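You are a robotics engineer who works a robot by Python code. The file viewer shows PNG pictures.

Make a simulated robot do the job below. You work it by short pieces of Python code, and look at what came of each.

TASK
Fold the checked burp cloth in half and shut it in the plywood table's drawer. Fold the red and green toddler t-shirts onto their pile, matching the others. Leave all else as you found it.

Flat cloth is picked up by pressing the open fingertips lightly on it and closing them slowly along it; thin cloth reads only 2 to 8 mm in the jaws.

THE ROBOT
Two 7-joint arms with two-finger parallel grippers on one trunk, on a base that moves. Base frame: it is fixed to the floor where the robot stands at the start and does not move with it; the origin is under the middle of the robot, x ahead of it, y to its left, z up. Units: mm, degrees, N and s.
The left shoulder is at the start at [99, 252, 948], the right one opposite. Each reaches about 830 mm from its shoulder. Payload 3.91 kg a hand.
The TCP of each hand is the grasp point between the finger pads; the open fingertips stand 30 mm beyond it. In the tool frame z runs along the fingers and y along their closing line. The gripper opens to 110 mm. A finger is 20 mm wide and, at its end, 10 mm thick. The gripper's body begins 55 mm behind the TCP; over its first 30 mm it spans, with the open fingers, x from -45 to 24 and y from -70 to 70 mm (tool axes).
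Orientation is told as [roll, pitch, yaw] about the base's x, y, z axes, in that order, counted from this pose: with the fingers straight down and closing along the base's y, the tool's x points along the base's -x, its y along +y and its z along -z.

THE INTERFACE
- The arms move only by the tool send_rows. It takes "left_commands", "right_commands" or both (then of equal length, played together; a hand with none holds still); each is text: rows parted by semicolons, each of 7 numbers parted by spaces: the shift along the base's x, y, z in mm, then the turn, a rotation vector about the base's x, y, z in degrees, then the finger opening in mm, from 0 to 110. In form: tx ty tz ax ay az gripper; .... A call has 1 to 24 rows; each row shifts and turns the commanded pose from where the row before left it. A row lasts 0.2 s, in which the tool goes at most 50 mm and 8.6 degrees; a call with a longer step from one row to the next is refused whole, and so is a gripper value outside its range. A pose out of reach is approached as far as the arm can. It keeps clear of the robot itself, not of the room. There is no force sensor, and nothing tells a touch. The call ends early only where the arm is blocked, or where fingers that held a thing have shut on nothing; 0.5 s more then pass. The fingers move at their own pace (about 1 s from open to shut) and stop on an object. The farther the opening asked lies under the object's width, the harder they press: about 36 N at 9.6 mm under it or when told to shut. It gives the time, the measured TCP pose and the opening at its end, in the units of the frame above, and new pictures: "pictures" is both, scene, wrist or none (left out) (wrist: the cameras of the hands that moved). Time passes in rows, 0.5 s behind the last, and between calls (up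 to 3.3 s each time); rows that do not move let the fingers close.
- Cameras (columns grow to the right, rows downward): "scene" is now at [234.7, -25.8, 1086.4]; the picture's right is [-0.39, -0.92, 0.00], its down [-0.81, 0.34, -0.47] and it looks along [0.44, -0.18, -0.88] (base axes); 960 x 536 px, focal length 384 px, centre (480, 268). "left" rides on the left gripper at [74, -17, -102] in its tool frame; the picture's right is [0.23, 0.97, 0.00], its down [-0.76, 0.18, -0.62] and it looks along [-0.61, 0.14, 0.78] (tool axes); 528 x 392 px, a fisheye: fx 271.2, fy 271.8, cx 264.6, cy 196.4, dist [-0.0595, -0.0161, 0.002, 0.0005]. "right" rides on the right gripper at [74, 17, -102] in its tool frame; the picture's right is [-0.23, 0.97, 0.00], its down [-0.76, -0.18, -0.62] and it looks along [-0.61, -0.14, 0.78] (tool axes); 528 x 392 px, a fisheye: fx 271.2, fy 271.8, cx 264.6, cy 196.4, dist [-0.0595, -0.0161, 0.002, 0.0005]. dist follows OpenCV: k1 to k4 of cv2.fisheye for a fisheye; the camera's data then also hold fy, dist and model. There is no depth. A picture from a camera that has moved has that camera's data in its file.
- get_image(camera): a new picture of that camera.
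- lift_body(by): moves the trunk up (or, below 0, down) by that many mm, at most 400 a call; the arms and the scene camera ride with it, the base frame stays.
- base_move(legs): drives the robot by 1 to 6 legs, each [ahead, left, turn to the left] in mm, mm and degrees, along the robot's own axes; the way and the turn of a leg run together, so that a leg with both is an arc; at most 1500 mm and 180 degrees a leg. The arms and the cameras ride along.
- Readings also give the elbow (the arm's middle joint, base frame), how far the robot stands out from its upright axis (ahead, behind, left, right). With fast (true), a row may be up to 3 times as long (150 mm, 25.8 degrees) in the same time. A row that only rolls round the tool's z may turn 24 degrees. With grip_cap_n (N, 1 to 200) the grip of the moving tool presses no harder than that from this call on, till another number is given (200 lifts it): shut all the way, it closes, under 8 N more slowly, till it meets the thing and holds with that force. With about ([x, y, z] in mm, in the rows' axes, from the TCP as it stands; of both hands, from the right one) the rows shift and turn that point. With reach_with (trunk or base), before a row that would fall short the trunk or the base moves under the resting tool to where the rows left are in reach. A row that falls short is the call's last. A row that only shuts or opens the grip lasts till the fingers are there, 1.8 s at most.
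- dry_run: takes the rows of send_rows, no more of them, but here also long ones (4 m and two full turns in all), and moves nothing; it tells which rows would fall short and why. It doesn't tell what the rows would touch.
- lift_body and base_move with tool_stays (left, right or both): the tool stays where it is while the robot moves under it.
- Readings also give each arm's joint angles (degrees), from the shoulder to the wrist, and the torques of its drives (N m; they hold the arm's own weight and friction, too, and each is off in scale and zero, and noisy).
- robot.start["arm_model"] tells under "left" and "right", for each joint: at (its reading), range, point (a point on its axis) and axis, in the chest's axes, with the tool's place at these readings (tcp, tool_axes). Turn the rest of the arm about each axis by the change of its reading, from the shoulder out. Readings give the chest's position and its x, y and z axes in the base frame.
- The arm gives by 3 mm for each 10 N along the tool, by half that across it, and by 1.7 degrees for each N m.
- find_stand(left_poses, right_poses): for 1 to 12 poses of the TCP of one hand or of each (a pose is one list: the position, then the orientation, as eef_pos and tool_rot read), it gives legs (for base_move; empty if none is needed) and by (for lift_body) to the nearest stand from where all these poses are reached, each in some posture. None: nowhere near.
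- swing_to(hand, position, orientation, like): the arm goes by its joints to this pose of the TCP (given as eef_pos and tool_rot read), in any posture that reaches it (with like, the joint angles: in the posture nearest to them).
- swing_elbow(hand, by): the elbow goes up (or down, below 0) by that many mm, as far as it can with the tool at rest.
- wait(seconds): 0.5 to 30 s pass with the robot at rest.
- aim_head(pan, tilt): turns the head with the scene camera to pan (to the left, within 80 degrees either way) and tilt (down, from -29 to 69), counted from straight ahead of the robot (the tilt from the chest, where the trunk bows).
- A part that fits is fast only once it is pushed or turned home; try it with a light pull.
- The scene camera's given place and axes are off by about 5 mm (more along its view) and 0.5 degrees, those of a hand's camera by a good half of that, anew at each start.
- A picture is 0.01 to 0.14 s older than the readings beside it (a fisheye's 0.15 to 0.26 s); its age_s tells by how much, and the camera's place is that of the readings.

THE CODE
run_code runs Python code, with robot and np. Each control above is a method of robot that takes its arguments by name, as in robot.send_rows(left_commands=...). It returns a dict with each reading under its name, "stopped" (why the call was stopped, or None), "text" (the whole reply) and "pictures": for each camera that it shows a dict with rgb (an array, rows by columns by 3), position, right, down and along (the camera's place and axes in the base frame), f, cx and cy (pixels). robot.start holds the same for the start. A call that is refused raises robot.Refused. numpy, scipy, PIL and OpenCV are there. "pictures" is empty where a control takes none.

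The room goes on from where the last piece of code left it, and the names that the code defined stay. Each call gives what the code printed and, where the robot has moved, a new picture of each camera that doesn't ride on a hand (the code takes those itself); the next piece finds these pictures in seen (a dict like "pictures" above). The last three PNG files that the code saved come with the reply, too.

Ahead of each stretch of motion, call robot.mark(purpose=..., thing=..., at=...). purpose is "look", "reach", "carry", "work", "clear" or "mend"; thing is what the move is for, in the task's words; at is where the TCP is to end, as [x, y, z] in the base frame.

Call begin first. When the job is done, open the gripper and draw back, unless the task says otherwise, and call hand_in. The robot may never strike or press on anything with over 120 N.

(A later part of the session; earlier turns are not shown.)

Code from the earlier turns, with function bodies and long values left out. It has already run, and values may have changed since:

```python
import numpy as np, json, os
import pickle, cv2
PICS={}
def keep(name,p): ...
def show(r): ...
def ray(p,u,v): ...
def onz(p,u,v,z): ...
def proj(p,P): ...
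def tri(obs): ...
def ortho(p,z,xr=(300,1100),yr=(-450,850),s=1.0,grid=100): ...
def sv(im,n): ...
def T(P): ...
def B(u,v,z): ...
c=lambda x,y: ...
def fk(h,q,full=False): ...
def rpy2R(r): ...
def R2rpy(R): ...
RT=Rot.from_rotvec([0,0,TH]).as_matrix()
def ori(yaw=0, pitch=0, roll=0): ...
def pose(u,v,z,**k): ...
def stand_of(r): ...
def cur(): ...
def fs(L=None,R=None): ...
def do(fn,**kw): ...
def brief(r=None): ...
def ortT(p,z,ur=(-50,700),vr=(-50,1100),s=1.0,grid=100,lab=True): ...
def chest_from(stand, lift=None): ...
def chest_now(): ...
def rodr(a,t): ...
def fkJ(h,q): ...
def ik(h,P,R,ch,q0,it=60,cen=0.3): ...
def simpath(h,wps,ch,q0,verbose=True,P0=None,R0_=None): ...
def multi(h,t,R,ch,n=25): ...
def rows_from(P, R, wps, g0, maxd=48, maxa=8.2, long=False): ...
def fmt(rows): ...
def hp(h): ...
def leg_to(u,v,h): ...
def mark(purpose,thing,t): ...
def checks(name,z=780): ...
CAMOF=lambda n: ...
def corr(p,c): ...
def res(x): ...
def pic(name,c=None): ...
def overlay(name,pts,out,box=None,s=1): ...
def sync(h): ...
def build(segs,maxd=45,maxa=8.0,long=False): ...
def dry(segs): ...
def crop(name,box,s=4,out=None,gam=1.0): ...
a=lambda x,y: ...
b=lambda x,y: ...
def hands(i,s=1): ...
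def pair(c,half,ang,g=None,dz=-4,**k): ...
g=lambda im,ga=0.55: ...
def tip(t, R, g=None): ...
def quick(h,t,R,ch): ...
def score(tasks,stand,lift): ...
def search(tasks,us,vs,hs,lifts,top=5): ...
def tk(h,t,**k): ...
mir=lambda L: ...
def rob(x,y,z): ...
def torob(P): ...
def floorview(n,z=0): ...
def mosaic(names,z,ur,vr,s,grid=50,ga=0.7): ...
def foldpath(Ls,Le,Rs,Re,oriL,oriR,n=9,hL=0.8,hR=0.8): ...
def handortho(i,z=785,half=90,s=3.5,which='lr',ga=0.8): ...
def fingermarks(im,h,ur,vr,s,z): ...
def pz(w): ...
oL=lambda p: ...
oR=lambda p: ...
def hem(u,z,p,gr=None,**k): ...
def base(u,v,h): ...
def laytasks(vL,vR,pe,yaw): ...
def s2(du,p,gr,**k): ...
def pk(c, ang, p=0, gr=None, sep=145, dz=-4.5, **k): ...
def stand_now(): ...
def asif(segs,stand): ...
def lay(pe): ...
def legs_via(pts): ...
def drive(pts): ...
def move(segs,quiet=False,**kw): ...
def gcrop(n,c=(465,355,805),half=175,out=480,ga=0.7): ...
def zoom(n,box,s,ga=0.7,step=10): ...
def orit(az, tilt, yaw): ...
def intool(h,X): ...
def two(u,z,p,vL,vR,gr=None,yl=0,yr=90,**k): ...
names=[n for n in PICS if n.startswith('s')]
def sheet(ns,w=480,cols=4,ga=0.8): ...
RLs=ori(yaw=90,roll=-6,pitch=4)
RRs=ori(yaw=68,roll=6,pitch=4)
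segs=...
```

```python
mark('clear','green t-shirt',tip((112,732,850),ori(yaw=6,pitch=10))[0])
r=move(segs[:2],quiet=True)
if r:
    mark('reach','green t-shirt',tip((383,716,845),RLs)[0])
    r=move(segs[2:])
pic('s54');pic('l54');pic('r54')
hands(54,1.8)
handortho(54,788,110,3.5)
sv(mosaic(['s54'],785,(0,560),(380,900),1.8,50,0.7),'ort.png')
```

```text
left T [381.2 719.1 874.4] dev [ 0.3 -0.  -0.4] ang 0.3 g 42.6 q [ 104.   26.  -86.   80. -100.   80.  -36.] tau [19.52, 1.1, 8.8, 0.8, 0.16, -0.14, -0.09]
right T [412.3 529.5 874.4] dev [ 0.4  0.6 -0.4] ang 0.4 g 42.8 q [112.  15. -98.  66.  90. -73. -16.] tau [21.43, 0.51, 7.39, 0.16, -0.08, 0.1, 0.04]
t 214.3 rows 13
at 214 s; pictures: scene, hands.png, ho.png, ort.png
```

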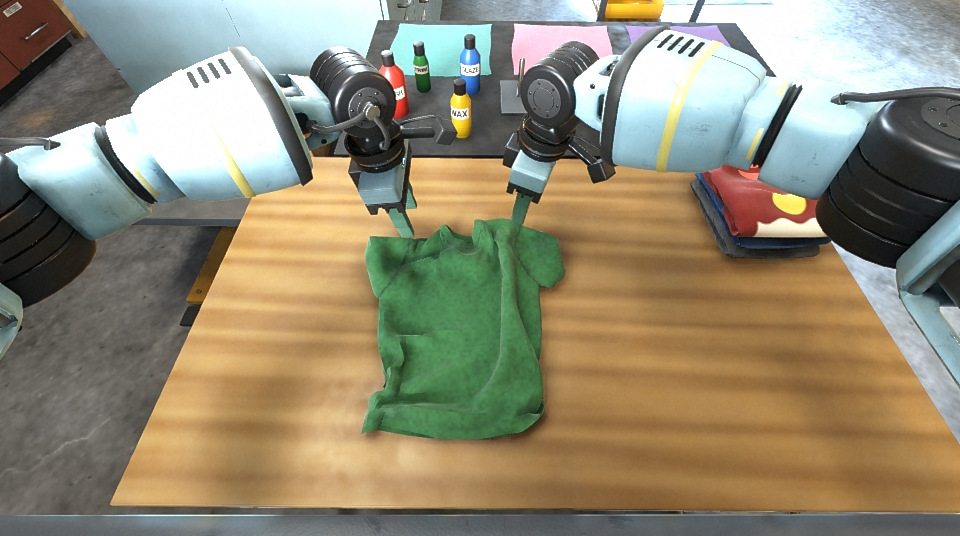

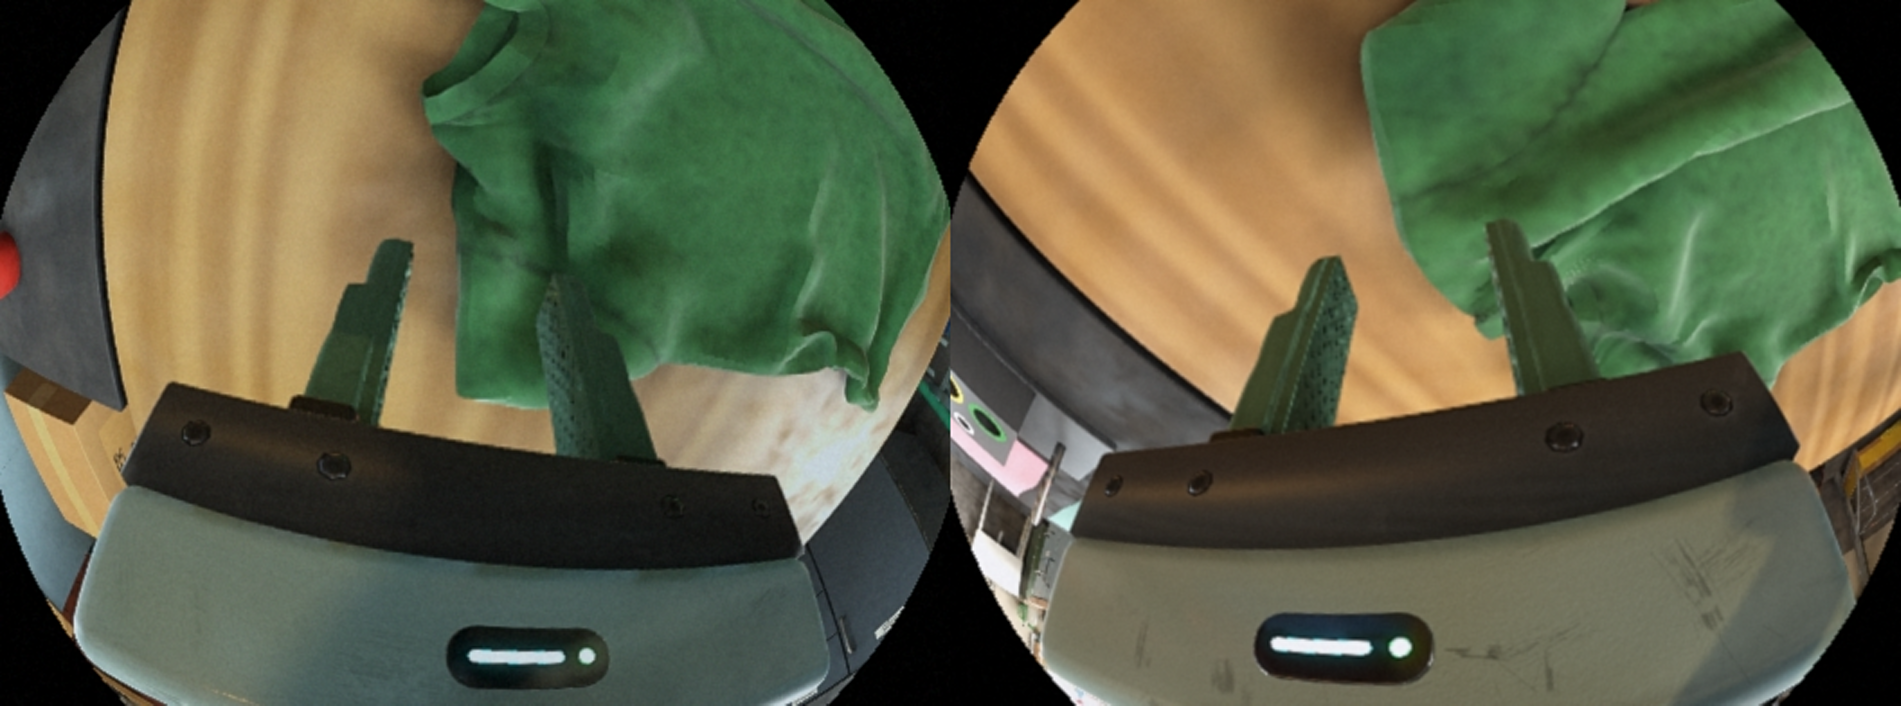

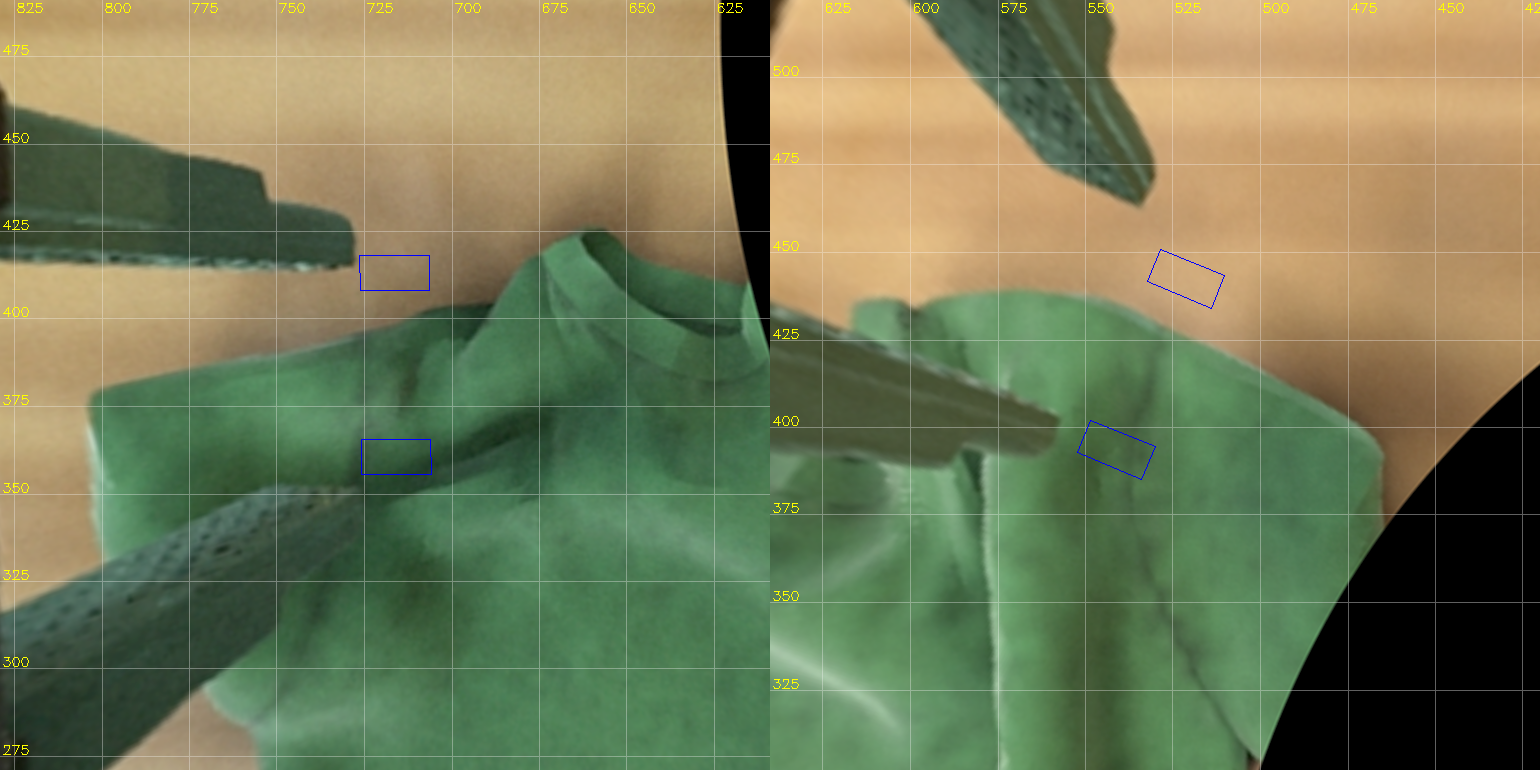

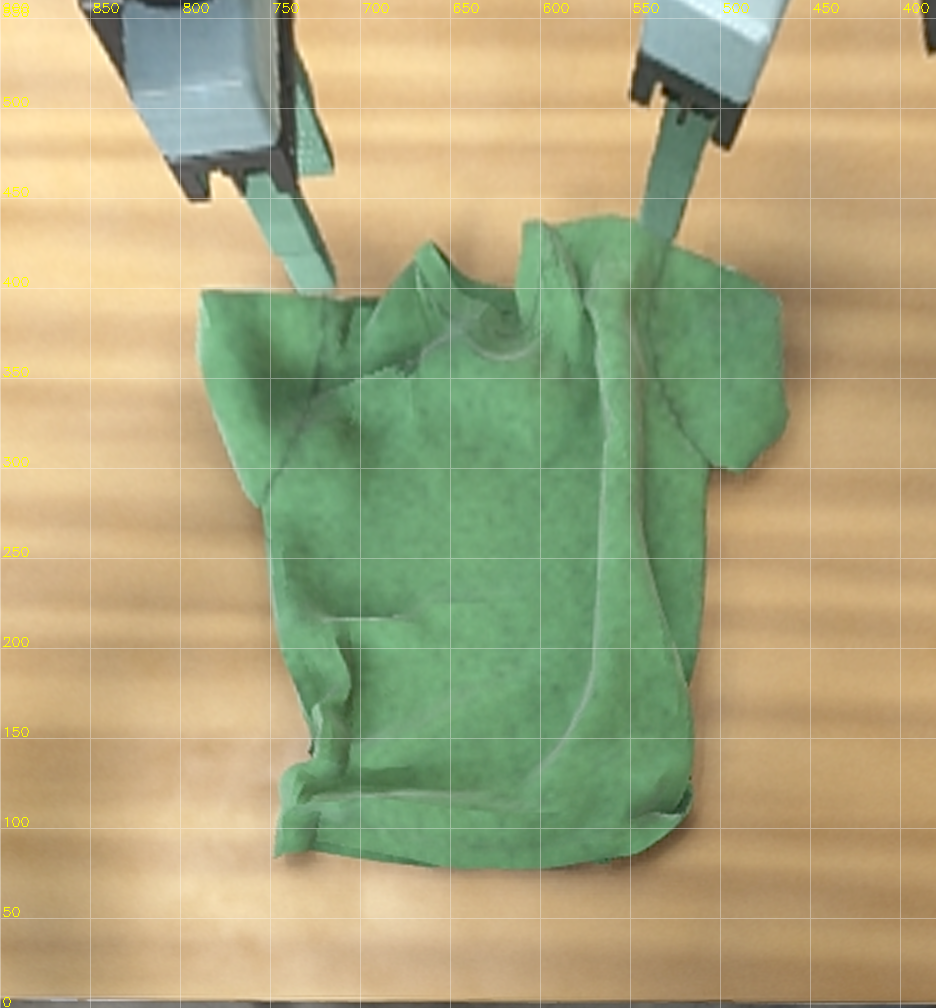

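```python
RLs=ori(yaw=93,roll=-4,pitch=-3); RRs=orit(-24,-3,90)@np.eye(3)
RRs=ori(yaw=66,roll=5,pitch=-2)
tl=np.array([385,719,777.0]); tr=np.array([414,529,781.0])
mark('reach','green t-shirt',tip(tl,RLs)[0])
r=move([dict(L=tip(tl+[0,0,22],RLs,38),R=tip(tr+[0,0,22],RRs,40),n=2),dict(L=tip(tl,RLs,38),R=tip(tr,RRs,40),n=3)])
pic('l55');pic('r55');hands(55,1.6)
```

```text
left T [386.1 720.8 809.7] dev [-0.5 -0.3  2.8] ang 0.4 g 39.3 q [ 99.  19. -87.  66. -98.  80. -41.] tau [16.88, 0.06, 6.55, 0.69, 0.29, -0.09, -0.11]
right T [415.7 527.2 816.2] dev [0.6 0.8 5.3] ang 0.4 g 39.5 q [105.   9. -97.  51.  92. -74. -24.] tau [16.22, -0.55, 4.14, -0.1, -0.03, 0.31, -0.03]
t 215.6 rows 5
at 216 s; pictures: scene, hands.png
```

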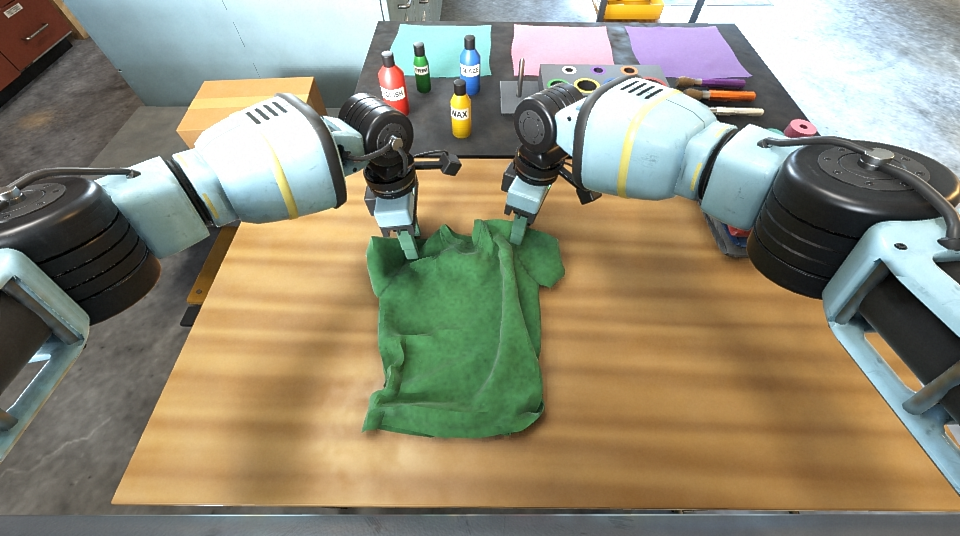

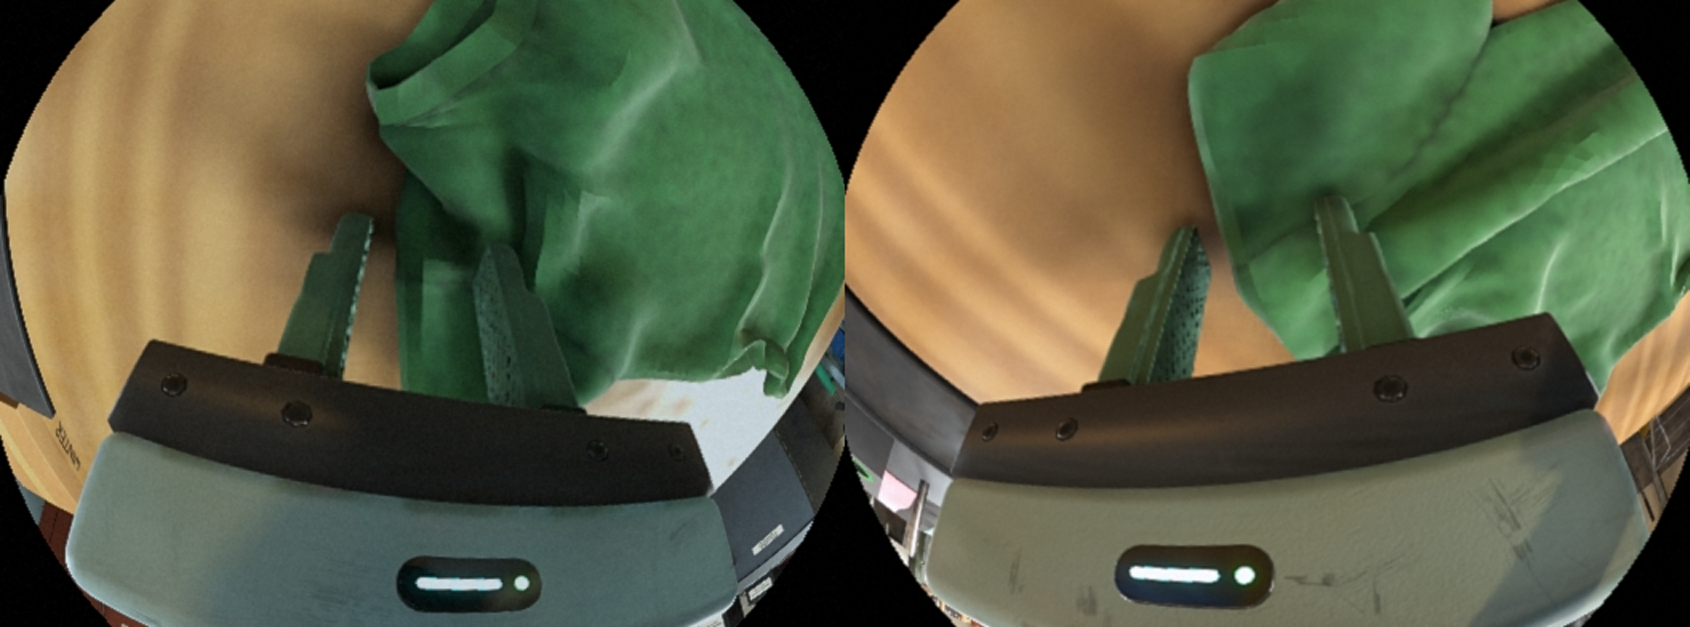

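```python
def ax(R): return RT.T@R[:,1]
dl=ax(RLs).copy(); dl[2]=0; dl/=np.linalg.norm(dl); dl*= -np.sign(dl[0])
dr=ax(RRs).copy(); dr[2]=0; dr/=np.linalg.norm(dr); dr*= -np.sign(dr[0])
print(dl,dr)
tl2=tl+dl*16+[0,0,-1]; tr2=tr+dr*17
r=move([dict(L=tip(tl2,RLs,0),R=tip(tr2,RRs,0),n=6),dict(L=(None,None,0),R=(None,None,0))])
pic('l56');pic('r56');hands(56,1.6)
```

```text
[-0.99881645 -0.04863845  0.        ] [-0.91505806  0.40332215  0.        ]
left T [372.  720.1 809.4] dev [ 1.4 -0.2  3.5] ang 0.2 g 2.5 q [ 99.  21. -88.  71. -99.  80. -38.] tau [14.35, 1.31, 5.62, 1.03, 0.35, 0.34, -0.08]
right T [401.7 534.1 816. ] dev [2.2 0.8 5.1] ang 0.4 g 2.7 q [ 106.   10. -100.   57.   93.  -73.  -20.] tau [15.33, -0.69, 4.08, 1.25, 0.36, -0.11, 0.05]
t 217.2 rows 7
at 217 s; pictures: scene, hands.png
```

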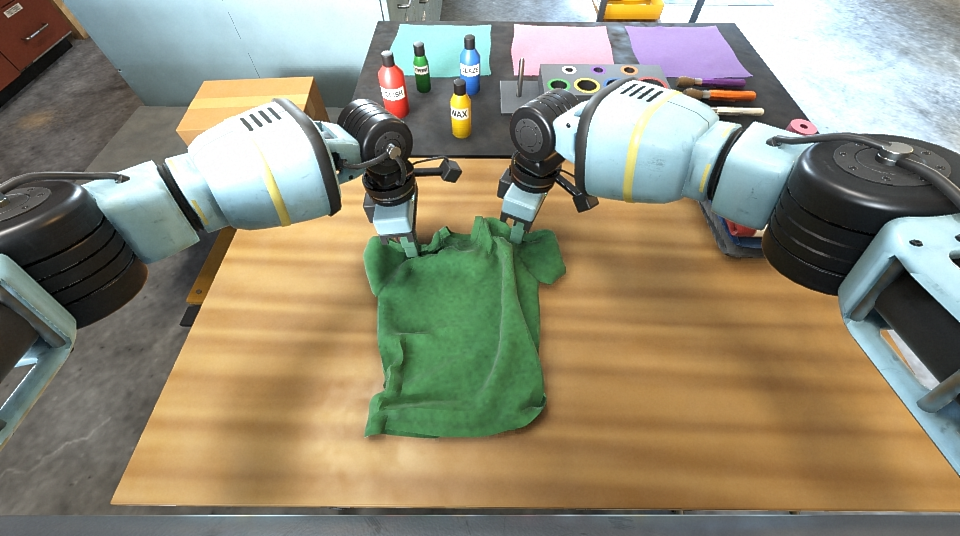

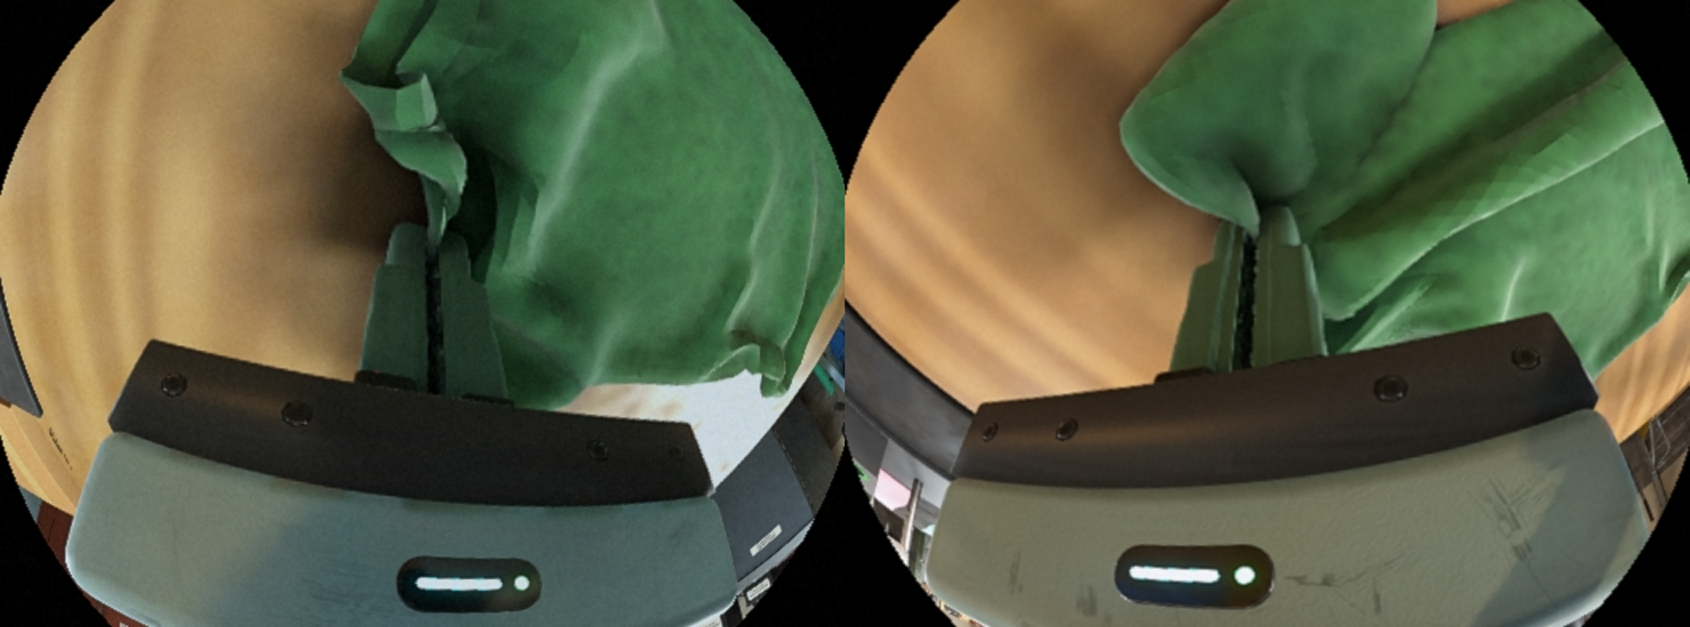

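```python
def sh(u,z,p,sep,vc=612,yl=88,yr=92,ro=0,gr=None,**k):
    return dict(L=tip((u,vc+sep/2,z-4.5),ori(yaw=yl,pitch=p,roll=-ro),gr),R=tip((u,vc-sep/2,z),ori(yaw=yr,pitch=p,roll=ro),gr),**k)
up=[dict(L=tip((376,721,825),ori(yaw=92,roll=-3,pitch=2)),R=tip((398,528,830),ori(yaw=72,roll=4,pitch=2)),n=2),
    sh(400,950,16,210,vc=620,yl=90,yr=84),sh(440,1080,32,222,vc=614),sh(480,1170,44,226),sh(500,1205,48,226,n=2)]
lay_=[sh(480,1150,46,226),sh(400,1040,40,226),sh(280,920,32,226),sh(180,835,26,226),sh(105,803,24,226)]
dry(up+lay_)
```

```text
DRY left hand would fall short: row 10 (row 10: joint 4 at its end (1 is at the shoulder); short by 19.0 mm and 0.0 degrees; the last pose is in reach with the trunk moved by 50.0 mm; with reach_with the robot looks for a place from which the rows are in reach)
at 217 s; pictures: scene
```

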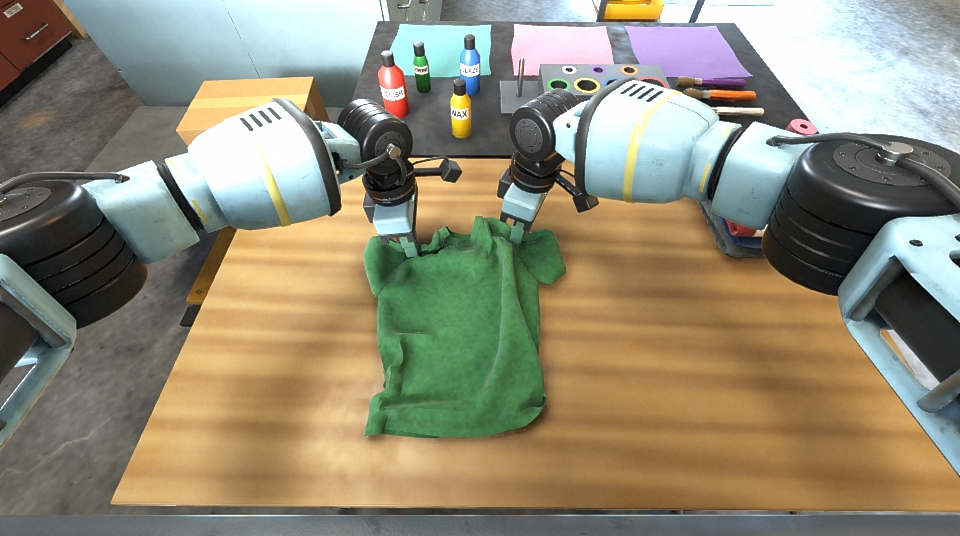

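```python
for ue,pe,vc in [(125,24,612),(135,24,612),(120,15,612),(130,20,605),(140,28,605)]:
    lay_=[sh(480,1150,46,226,vc),sh(410,1040,40,226,vc),sh(300,920,32,226,vc),sh(200,835,pe+2,226,vc),sh(ue,803,pe,226,vc)]
    print(ue,pe,vc,end=' '); dry(up+lay_)
```

```text
125 24 612 DRY every row is in reach
135 24 612 DRY every row is in reach
120 15 612 DRY every row is in reach
130 20 605 DRY every row is in reach
140 28 605 DRY every row is in reach
at 217 s; pictures: scene
```

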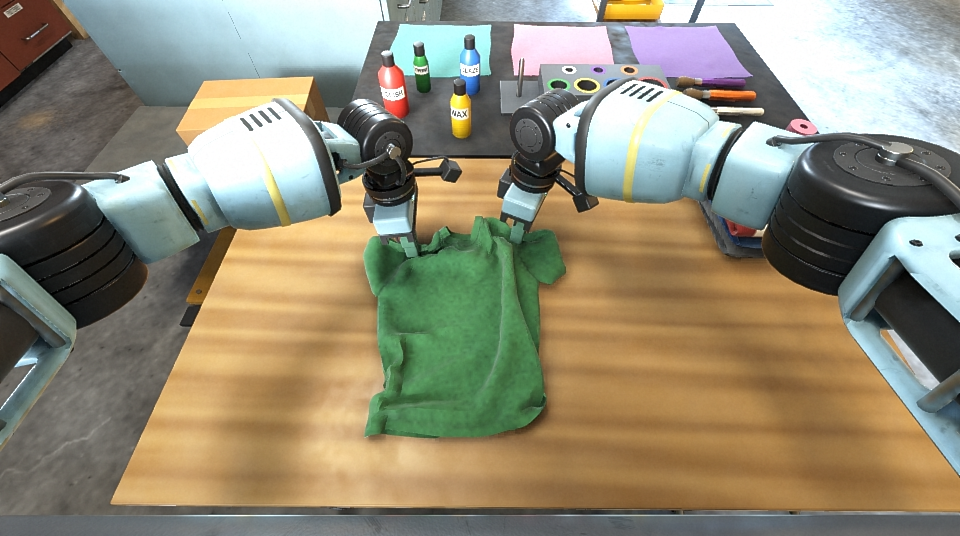

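```python
up=[dict(L=tip((376,721,825),ori(yaw=92,roll=-3,pitch=2)),R=tip((398,528,830),ori(yaw=72,roll=4,pitch=2)),n=2),
    sh(410,950,16,210,vc=620,yl=90,yr=84),sh(460,1080,32,222,vc=614),sh(490,1160,44,226),sh(500,1195,47,226,n=2)]
mark('work','green t-shirt',tip((500,612,1195),ori(yaw=90,pitch=47))[0])
r=move(up)
pic('s57');pic('l57');pic('r57');hands(57,1.6)
sv(zoom('s57',(280,0,700,400),3,0.7,20),'z.png')
```

```text
left T [ 478.3  724.9 1211. ] dev [ 0.2 -0.1  0. ] ang 0.2 g 2.5 q [ 132.   23.  -80.   78. -117.   81.  -37.] tau [18.85, 1.06, 8.55, -1.41, -0.47, -0.38, -0.05]
right T [ 479.5  499.7 1215.7] dev [1.4 0.7 0.2] ang 0.1 g 2.5 q [142.  20. -95.  75.  73. -74. -33.] tau [19.45, 0.5, 7.71, -2.32, -0.69, 0.29, 0.01]
t 220.2 rows 12
at 220 s; pictures: scene, hands.png, z.png
```

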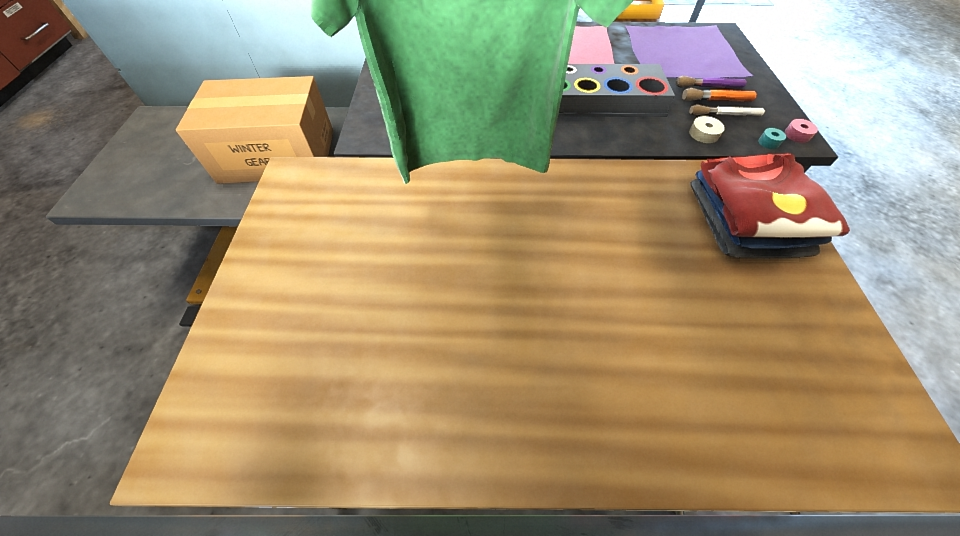

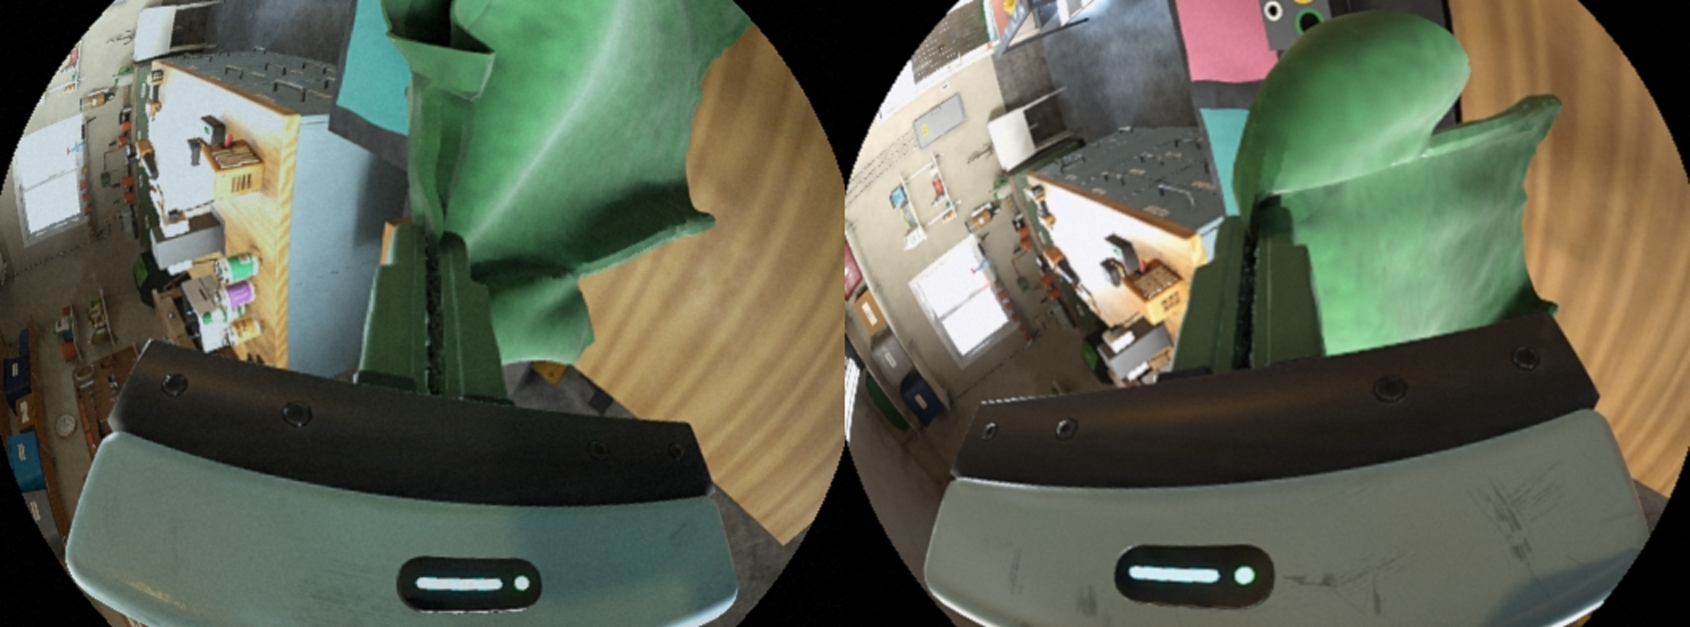

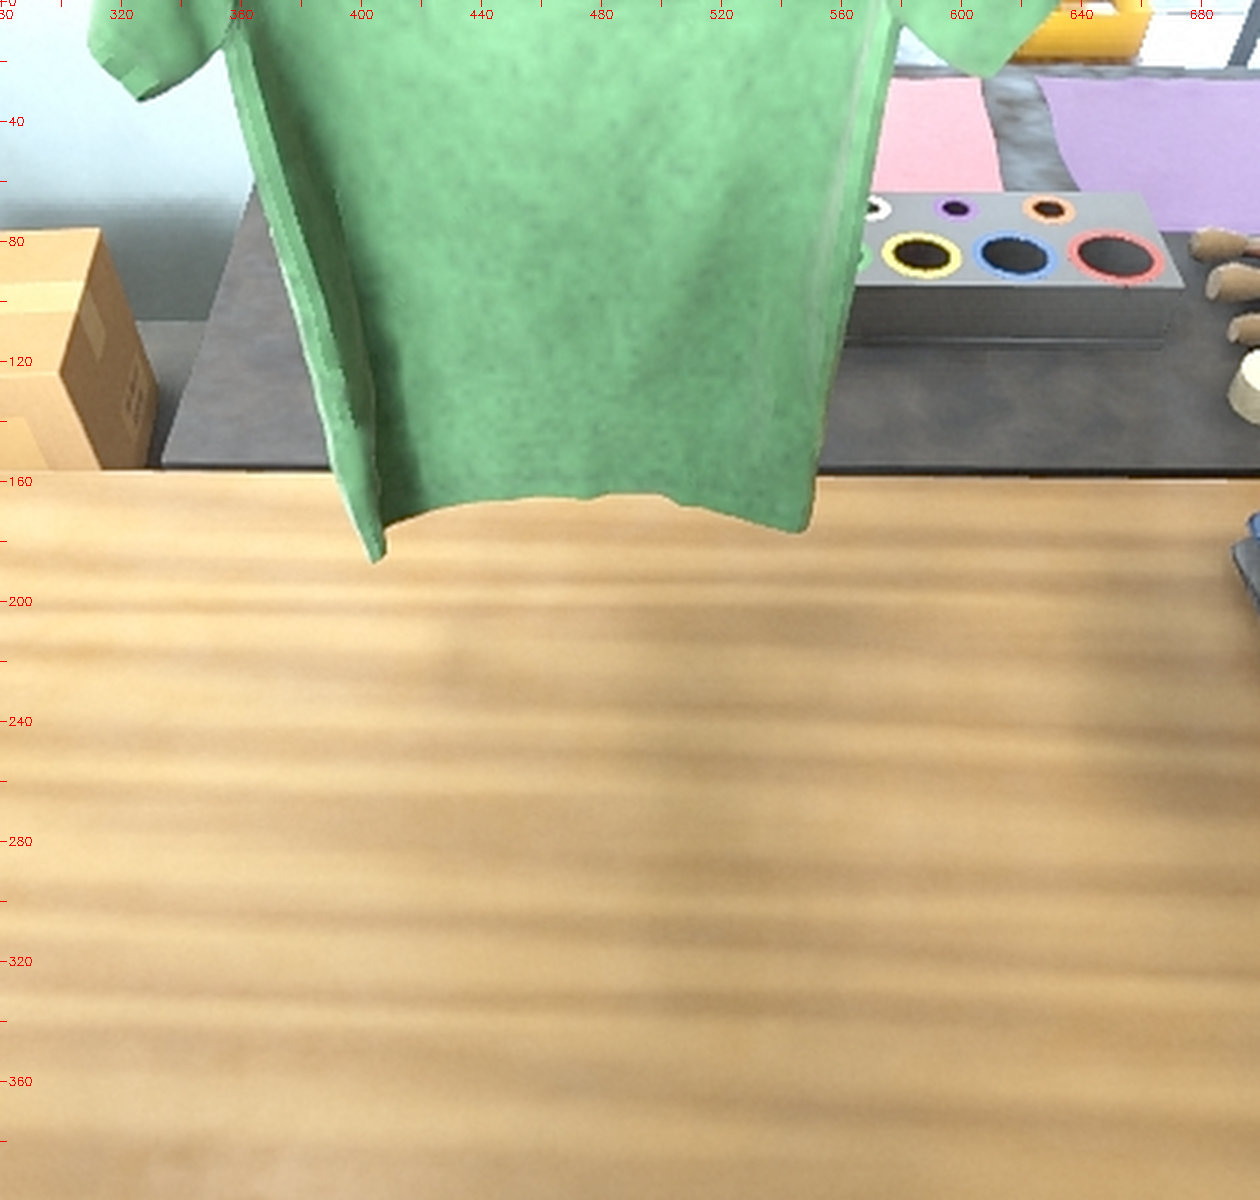

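```python
mark('look','green t-shirt',T(hp('right')[0]))
r=do('aim_head',pan=0,tilt=36)
pic('s58');pic('l58');pic('r58')
sv(zoom('s58',(230,0,730,380),3,0.8,20),'z.png')
brief()
```

```text
t 221.8 stopped None
left T [ 478.   725.  1210.6] z [ 0.73 -0.   -0.68] y [-0.68  0.04 -0.73] g 2.5 q [132.5, 23.1, -80.5, 78.2, -117.0, 81.3, -37.4] elb [ 162.  956. 1238.] tau [19.18, 0.67, 8.49, -1.82, -0.53, -0.42, -0.05]
right T [ 479.3  499.7 1215.4] z [ 0.73  0.   -0.68] y [-0.68 -0.04 -0.73] g 2.5 q [141.7, 19.8, -94.7, 75.4, 72.9, -73.8, -33.1] elb [ 152.  264. 1281.] tau [19.71, 0.77, 7.65, -2.47, -0.69, 0.29, -0.02]
base [-201.  600.] head 0.2 chest [-159.  600. 1152.] tilt 26.1 trunk [-407.0, 108.0] out [710.0, 290.0, 430.0, 410.0] head [0.0, 36.1]
at 222 s; pictures: scene, z.png
```

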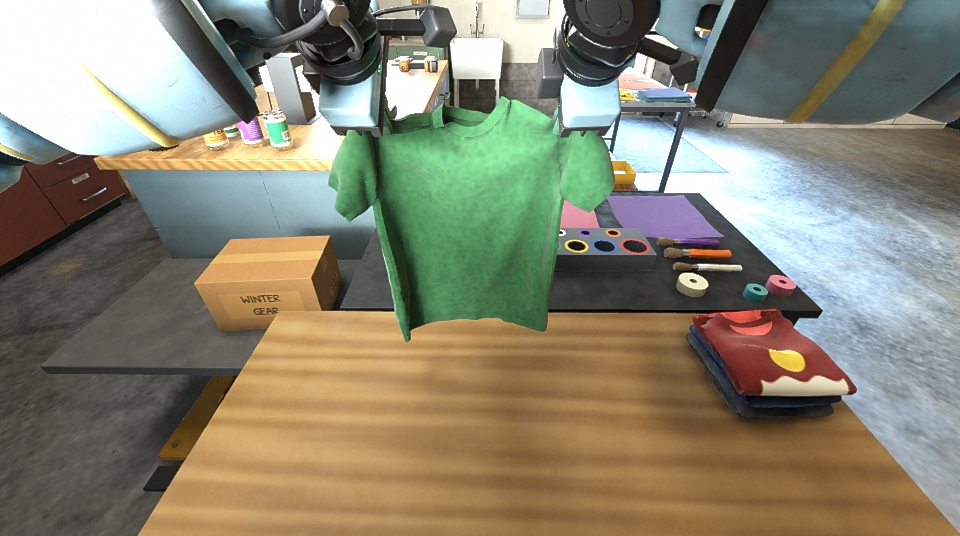

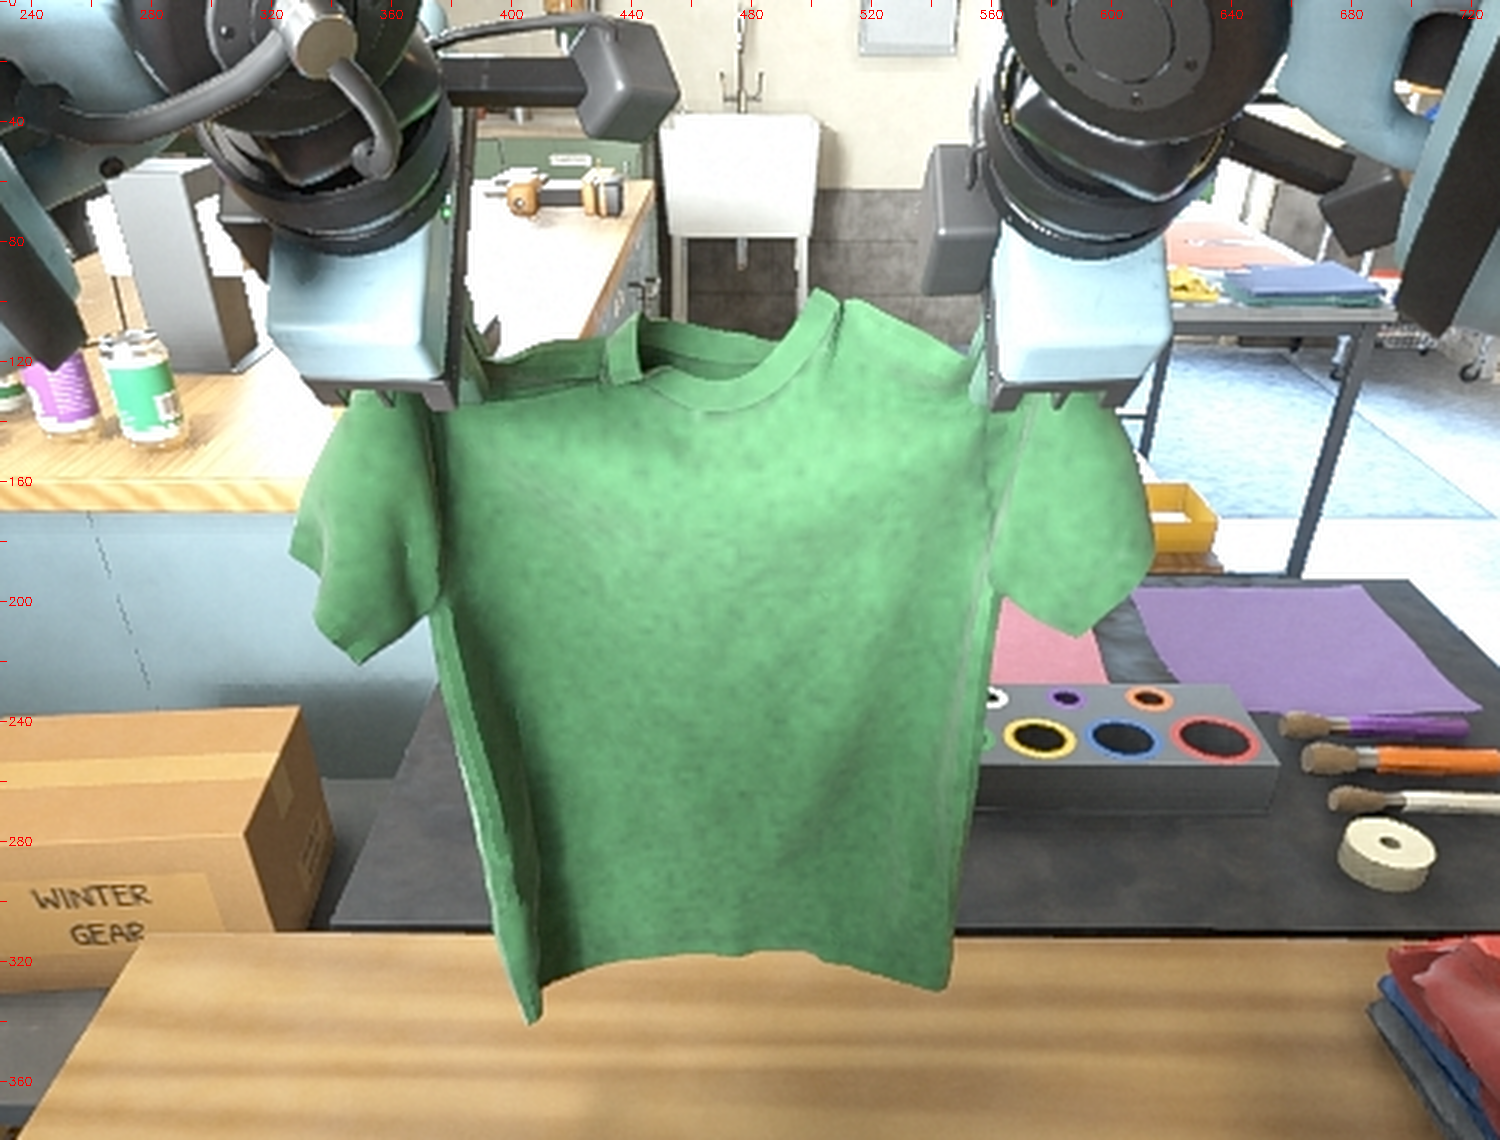

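```python
hands(58,1.8)
for nm,obs in [('hemL',[('s58',407,340),('l58',446,138)]),('hemR',[('s58',545,329),('r58',446,62)]),('pitL',[('s58',374,202),('l58',363,173)]),('pitR',[('s58',560,197),('r58',366,86)])]:
    X,e=tri(obs); print(nm,T(X).round(),e)
def onu(n,px,py,u):
    o,d=ray(PICS[n],px,py); o=T(o); d=RT.T@d; return (o+d*(u-o[0])/d[0]).round()
for p in [(443,104),(502,96),(470,126),(470,112),(470,317),(375,135),(560,135)]: print(p,onu('s58',*p,512))
```

```text
hemL [439. 721. 869.] [3.5, 3.5]
hemR [465. 492. 870.] [1.7, 1.7]
pitL [ 475.  744. 1099.] [2.4, 2.4]
pitR [ 491.  488. 1097.] [1.2, 1.2]
(443, 104) [ 512.  646. 1214.]
(502, 96) [ 512.  573. 1223.]
(470, 126) [ 512.  613. 1187.]
(470, 112) [ 512.  613. 1204.]
(470, 317) [512. 617. 852.]
(375, 135) [ 512.  737. 1175.]
(560, 135) [ 512.  496. 1176.]
at 222 s; pictures: hands.png
```

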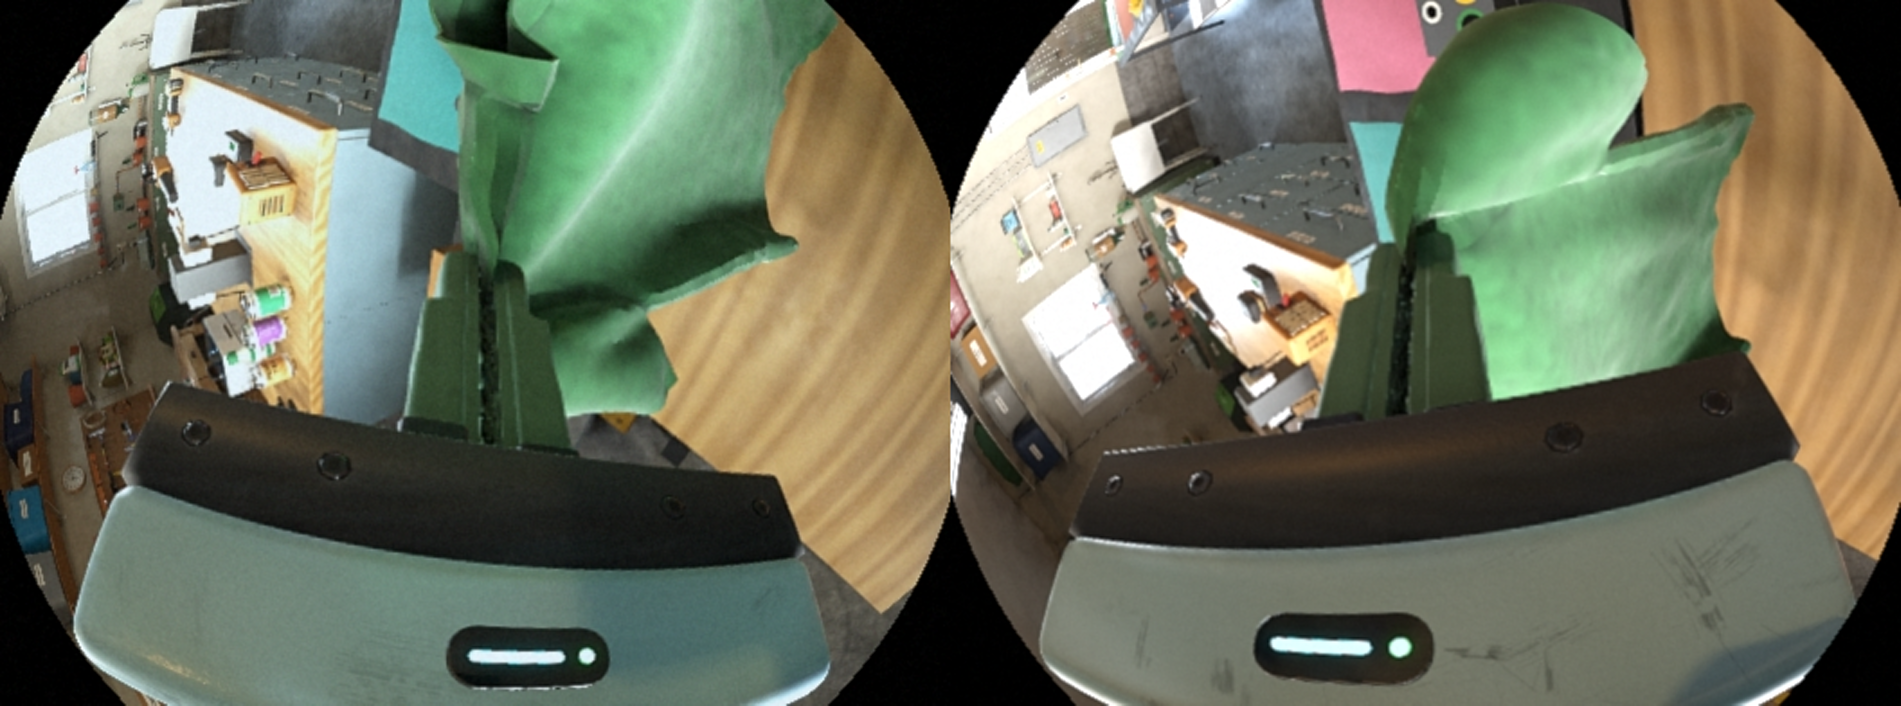

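```python
mark('work','green t-shirt',tip((500,612,1150),ori(yaw=90,pitch=42))[0])
r=move([sh(500,1150,42,240,yl=76,yr=100,n=4)])
pic('s59');pic('l59');pic('r59');hands(59,1.6)
sv(zoom('s59',(230,30,730,410),3,0.8,20),'z.png')
```

```text
left T [ 479.9  731.7 1167.6] dev [-0.  -0.3 -0.2] ang 0.2 g 2.5 q [ 130.   24.  -83.   78. -114.   80.  -50.] tau [18.97, 0.65, 8.96, -2.17, -0.56, -0.3, -0.1]
right T [ 480.6  493.  1172.4] dev [0.7 1.  0.1] ang 0.4 g 2.5 q [138.  21. -95.  76.  74. -74. -42.] tau [20.24, 0.43, 7.91, -2.42, -0.7, 0.16, 0.01]
t 223.5 rows 4
at 224 s; pictures: scene, hands.png, z.png
```

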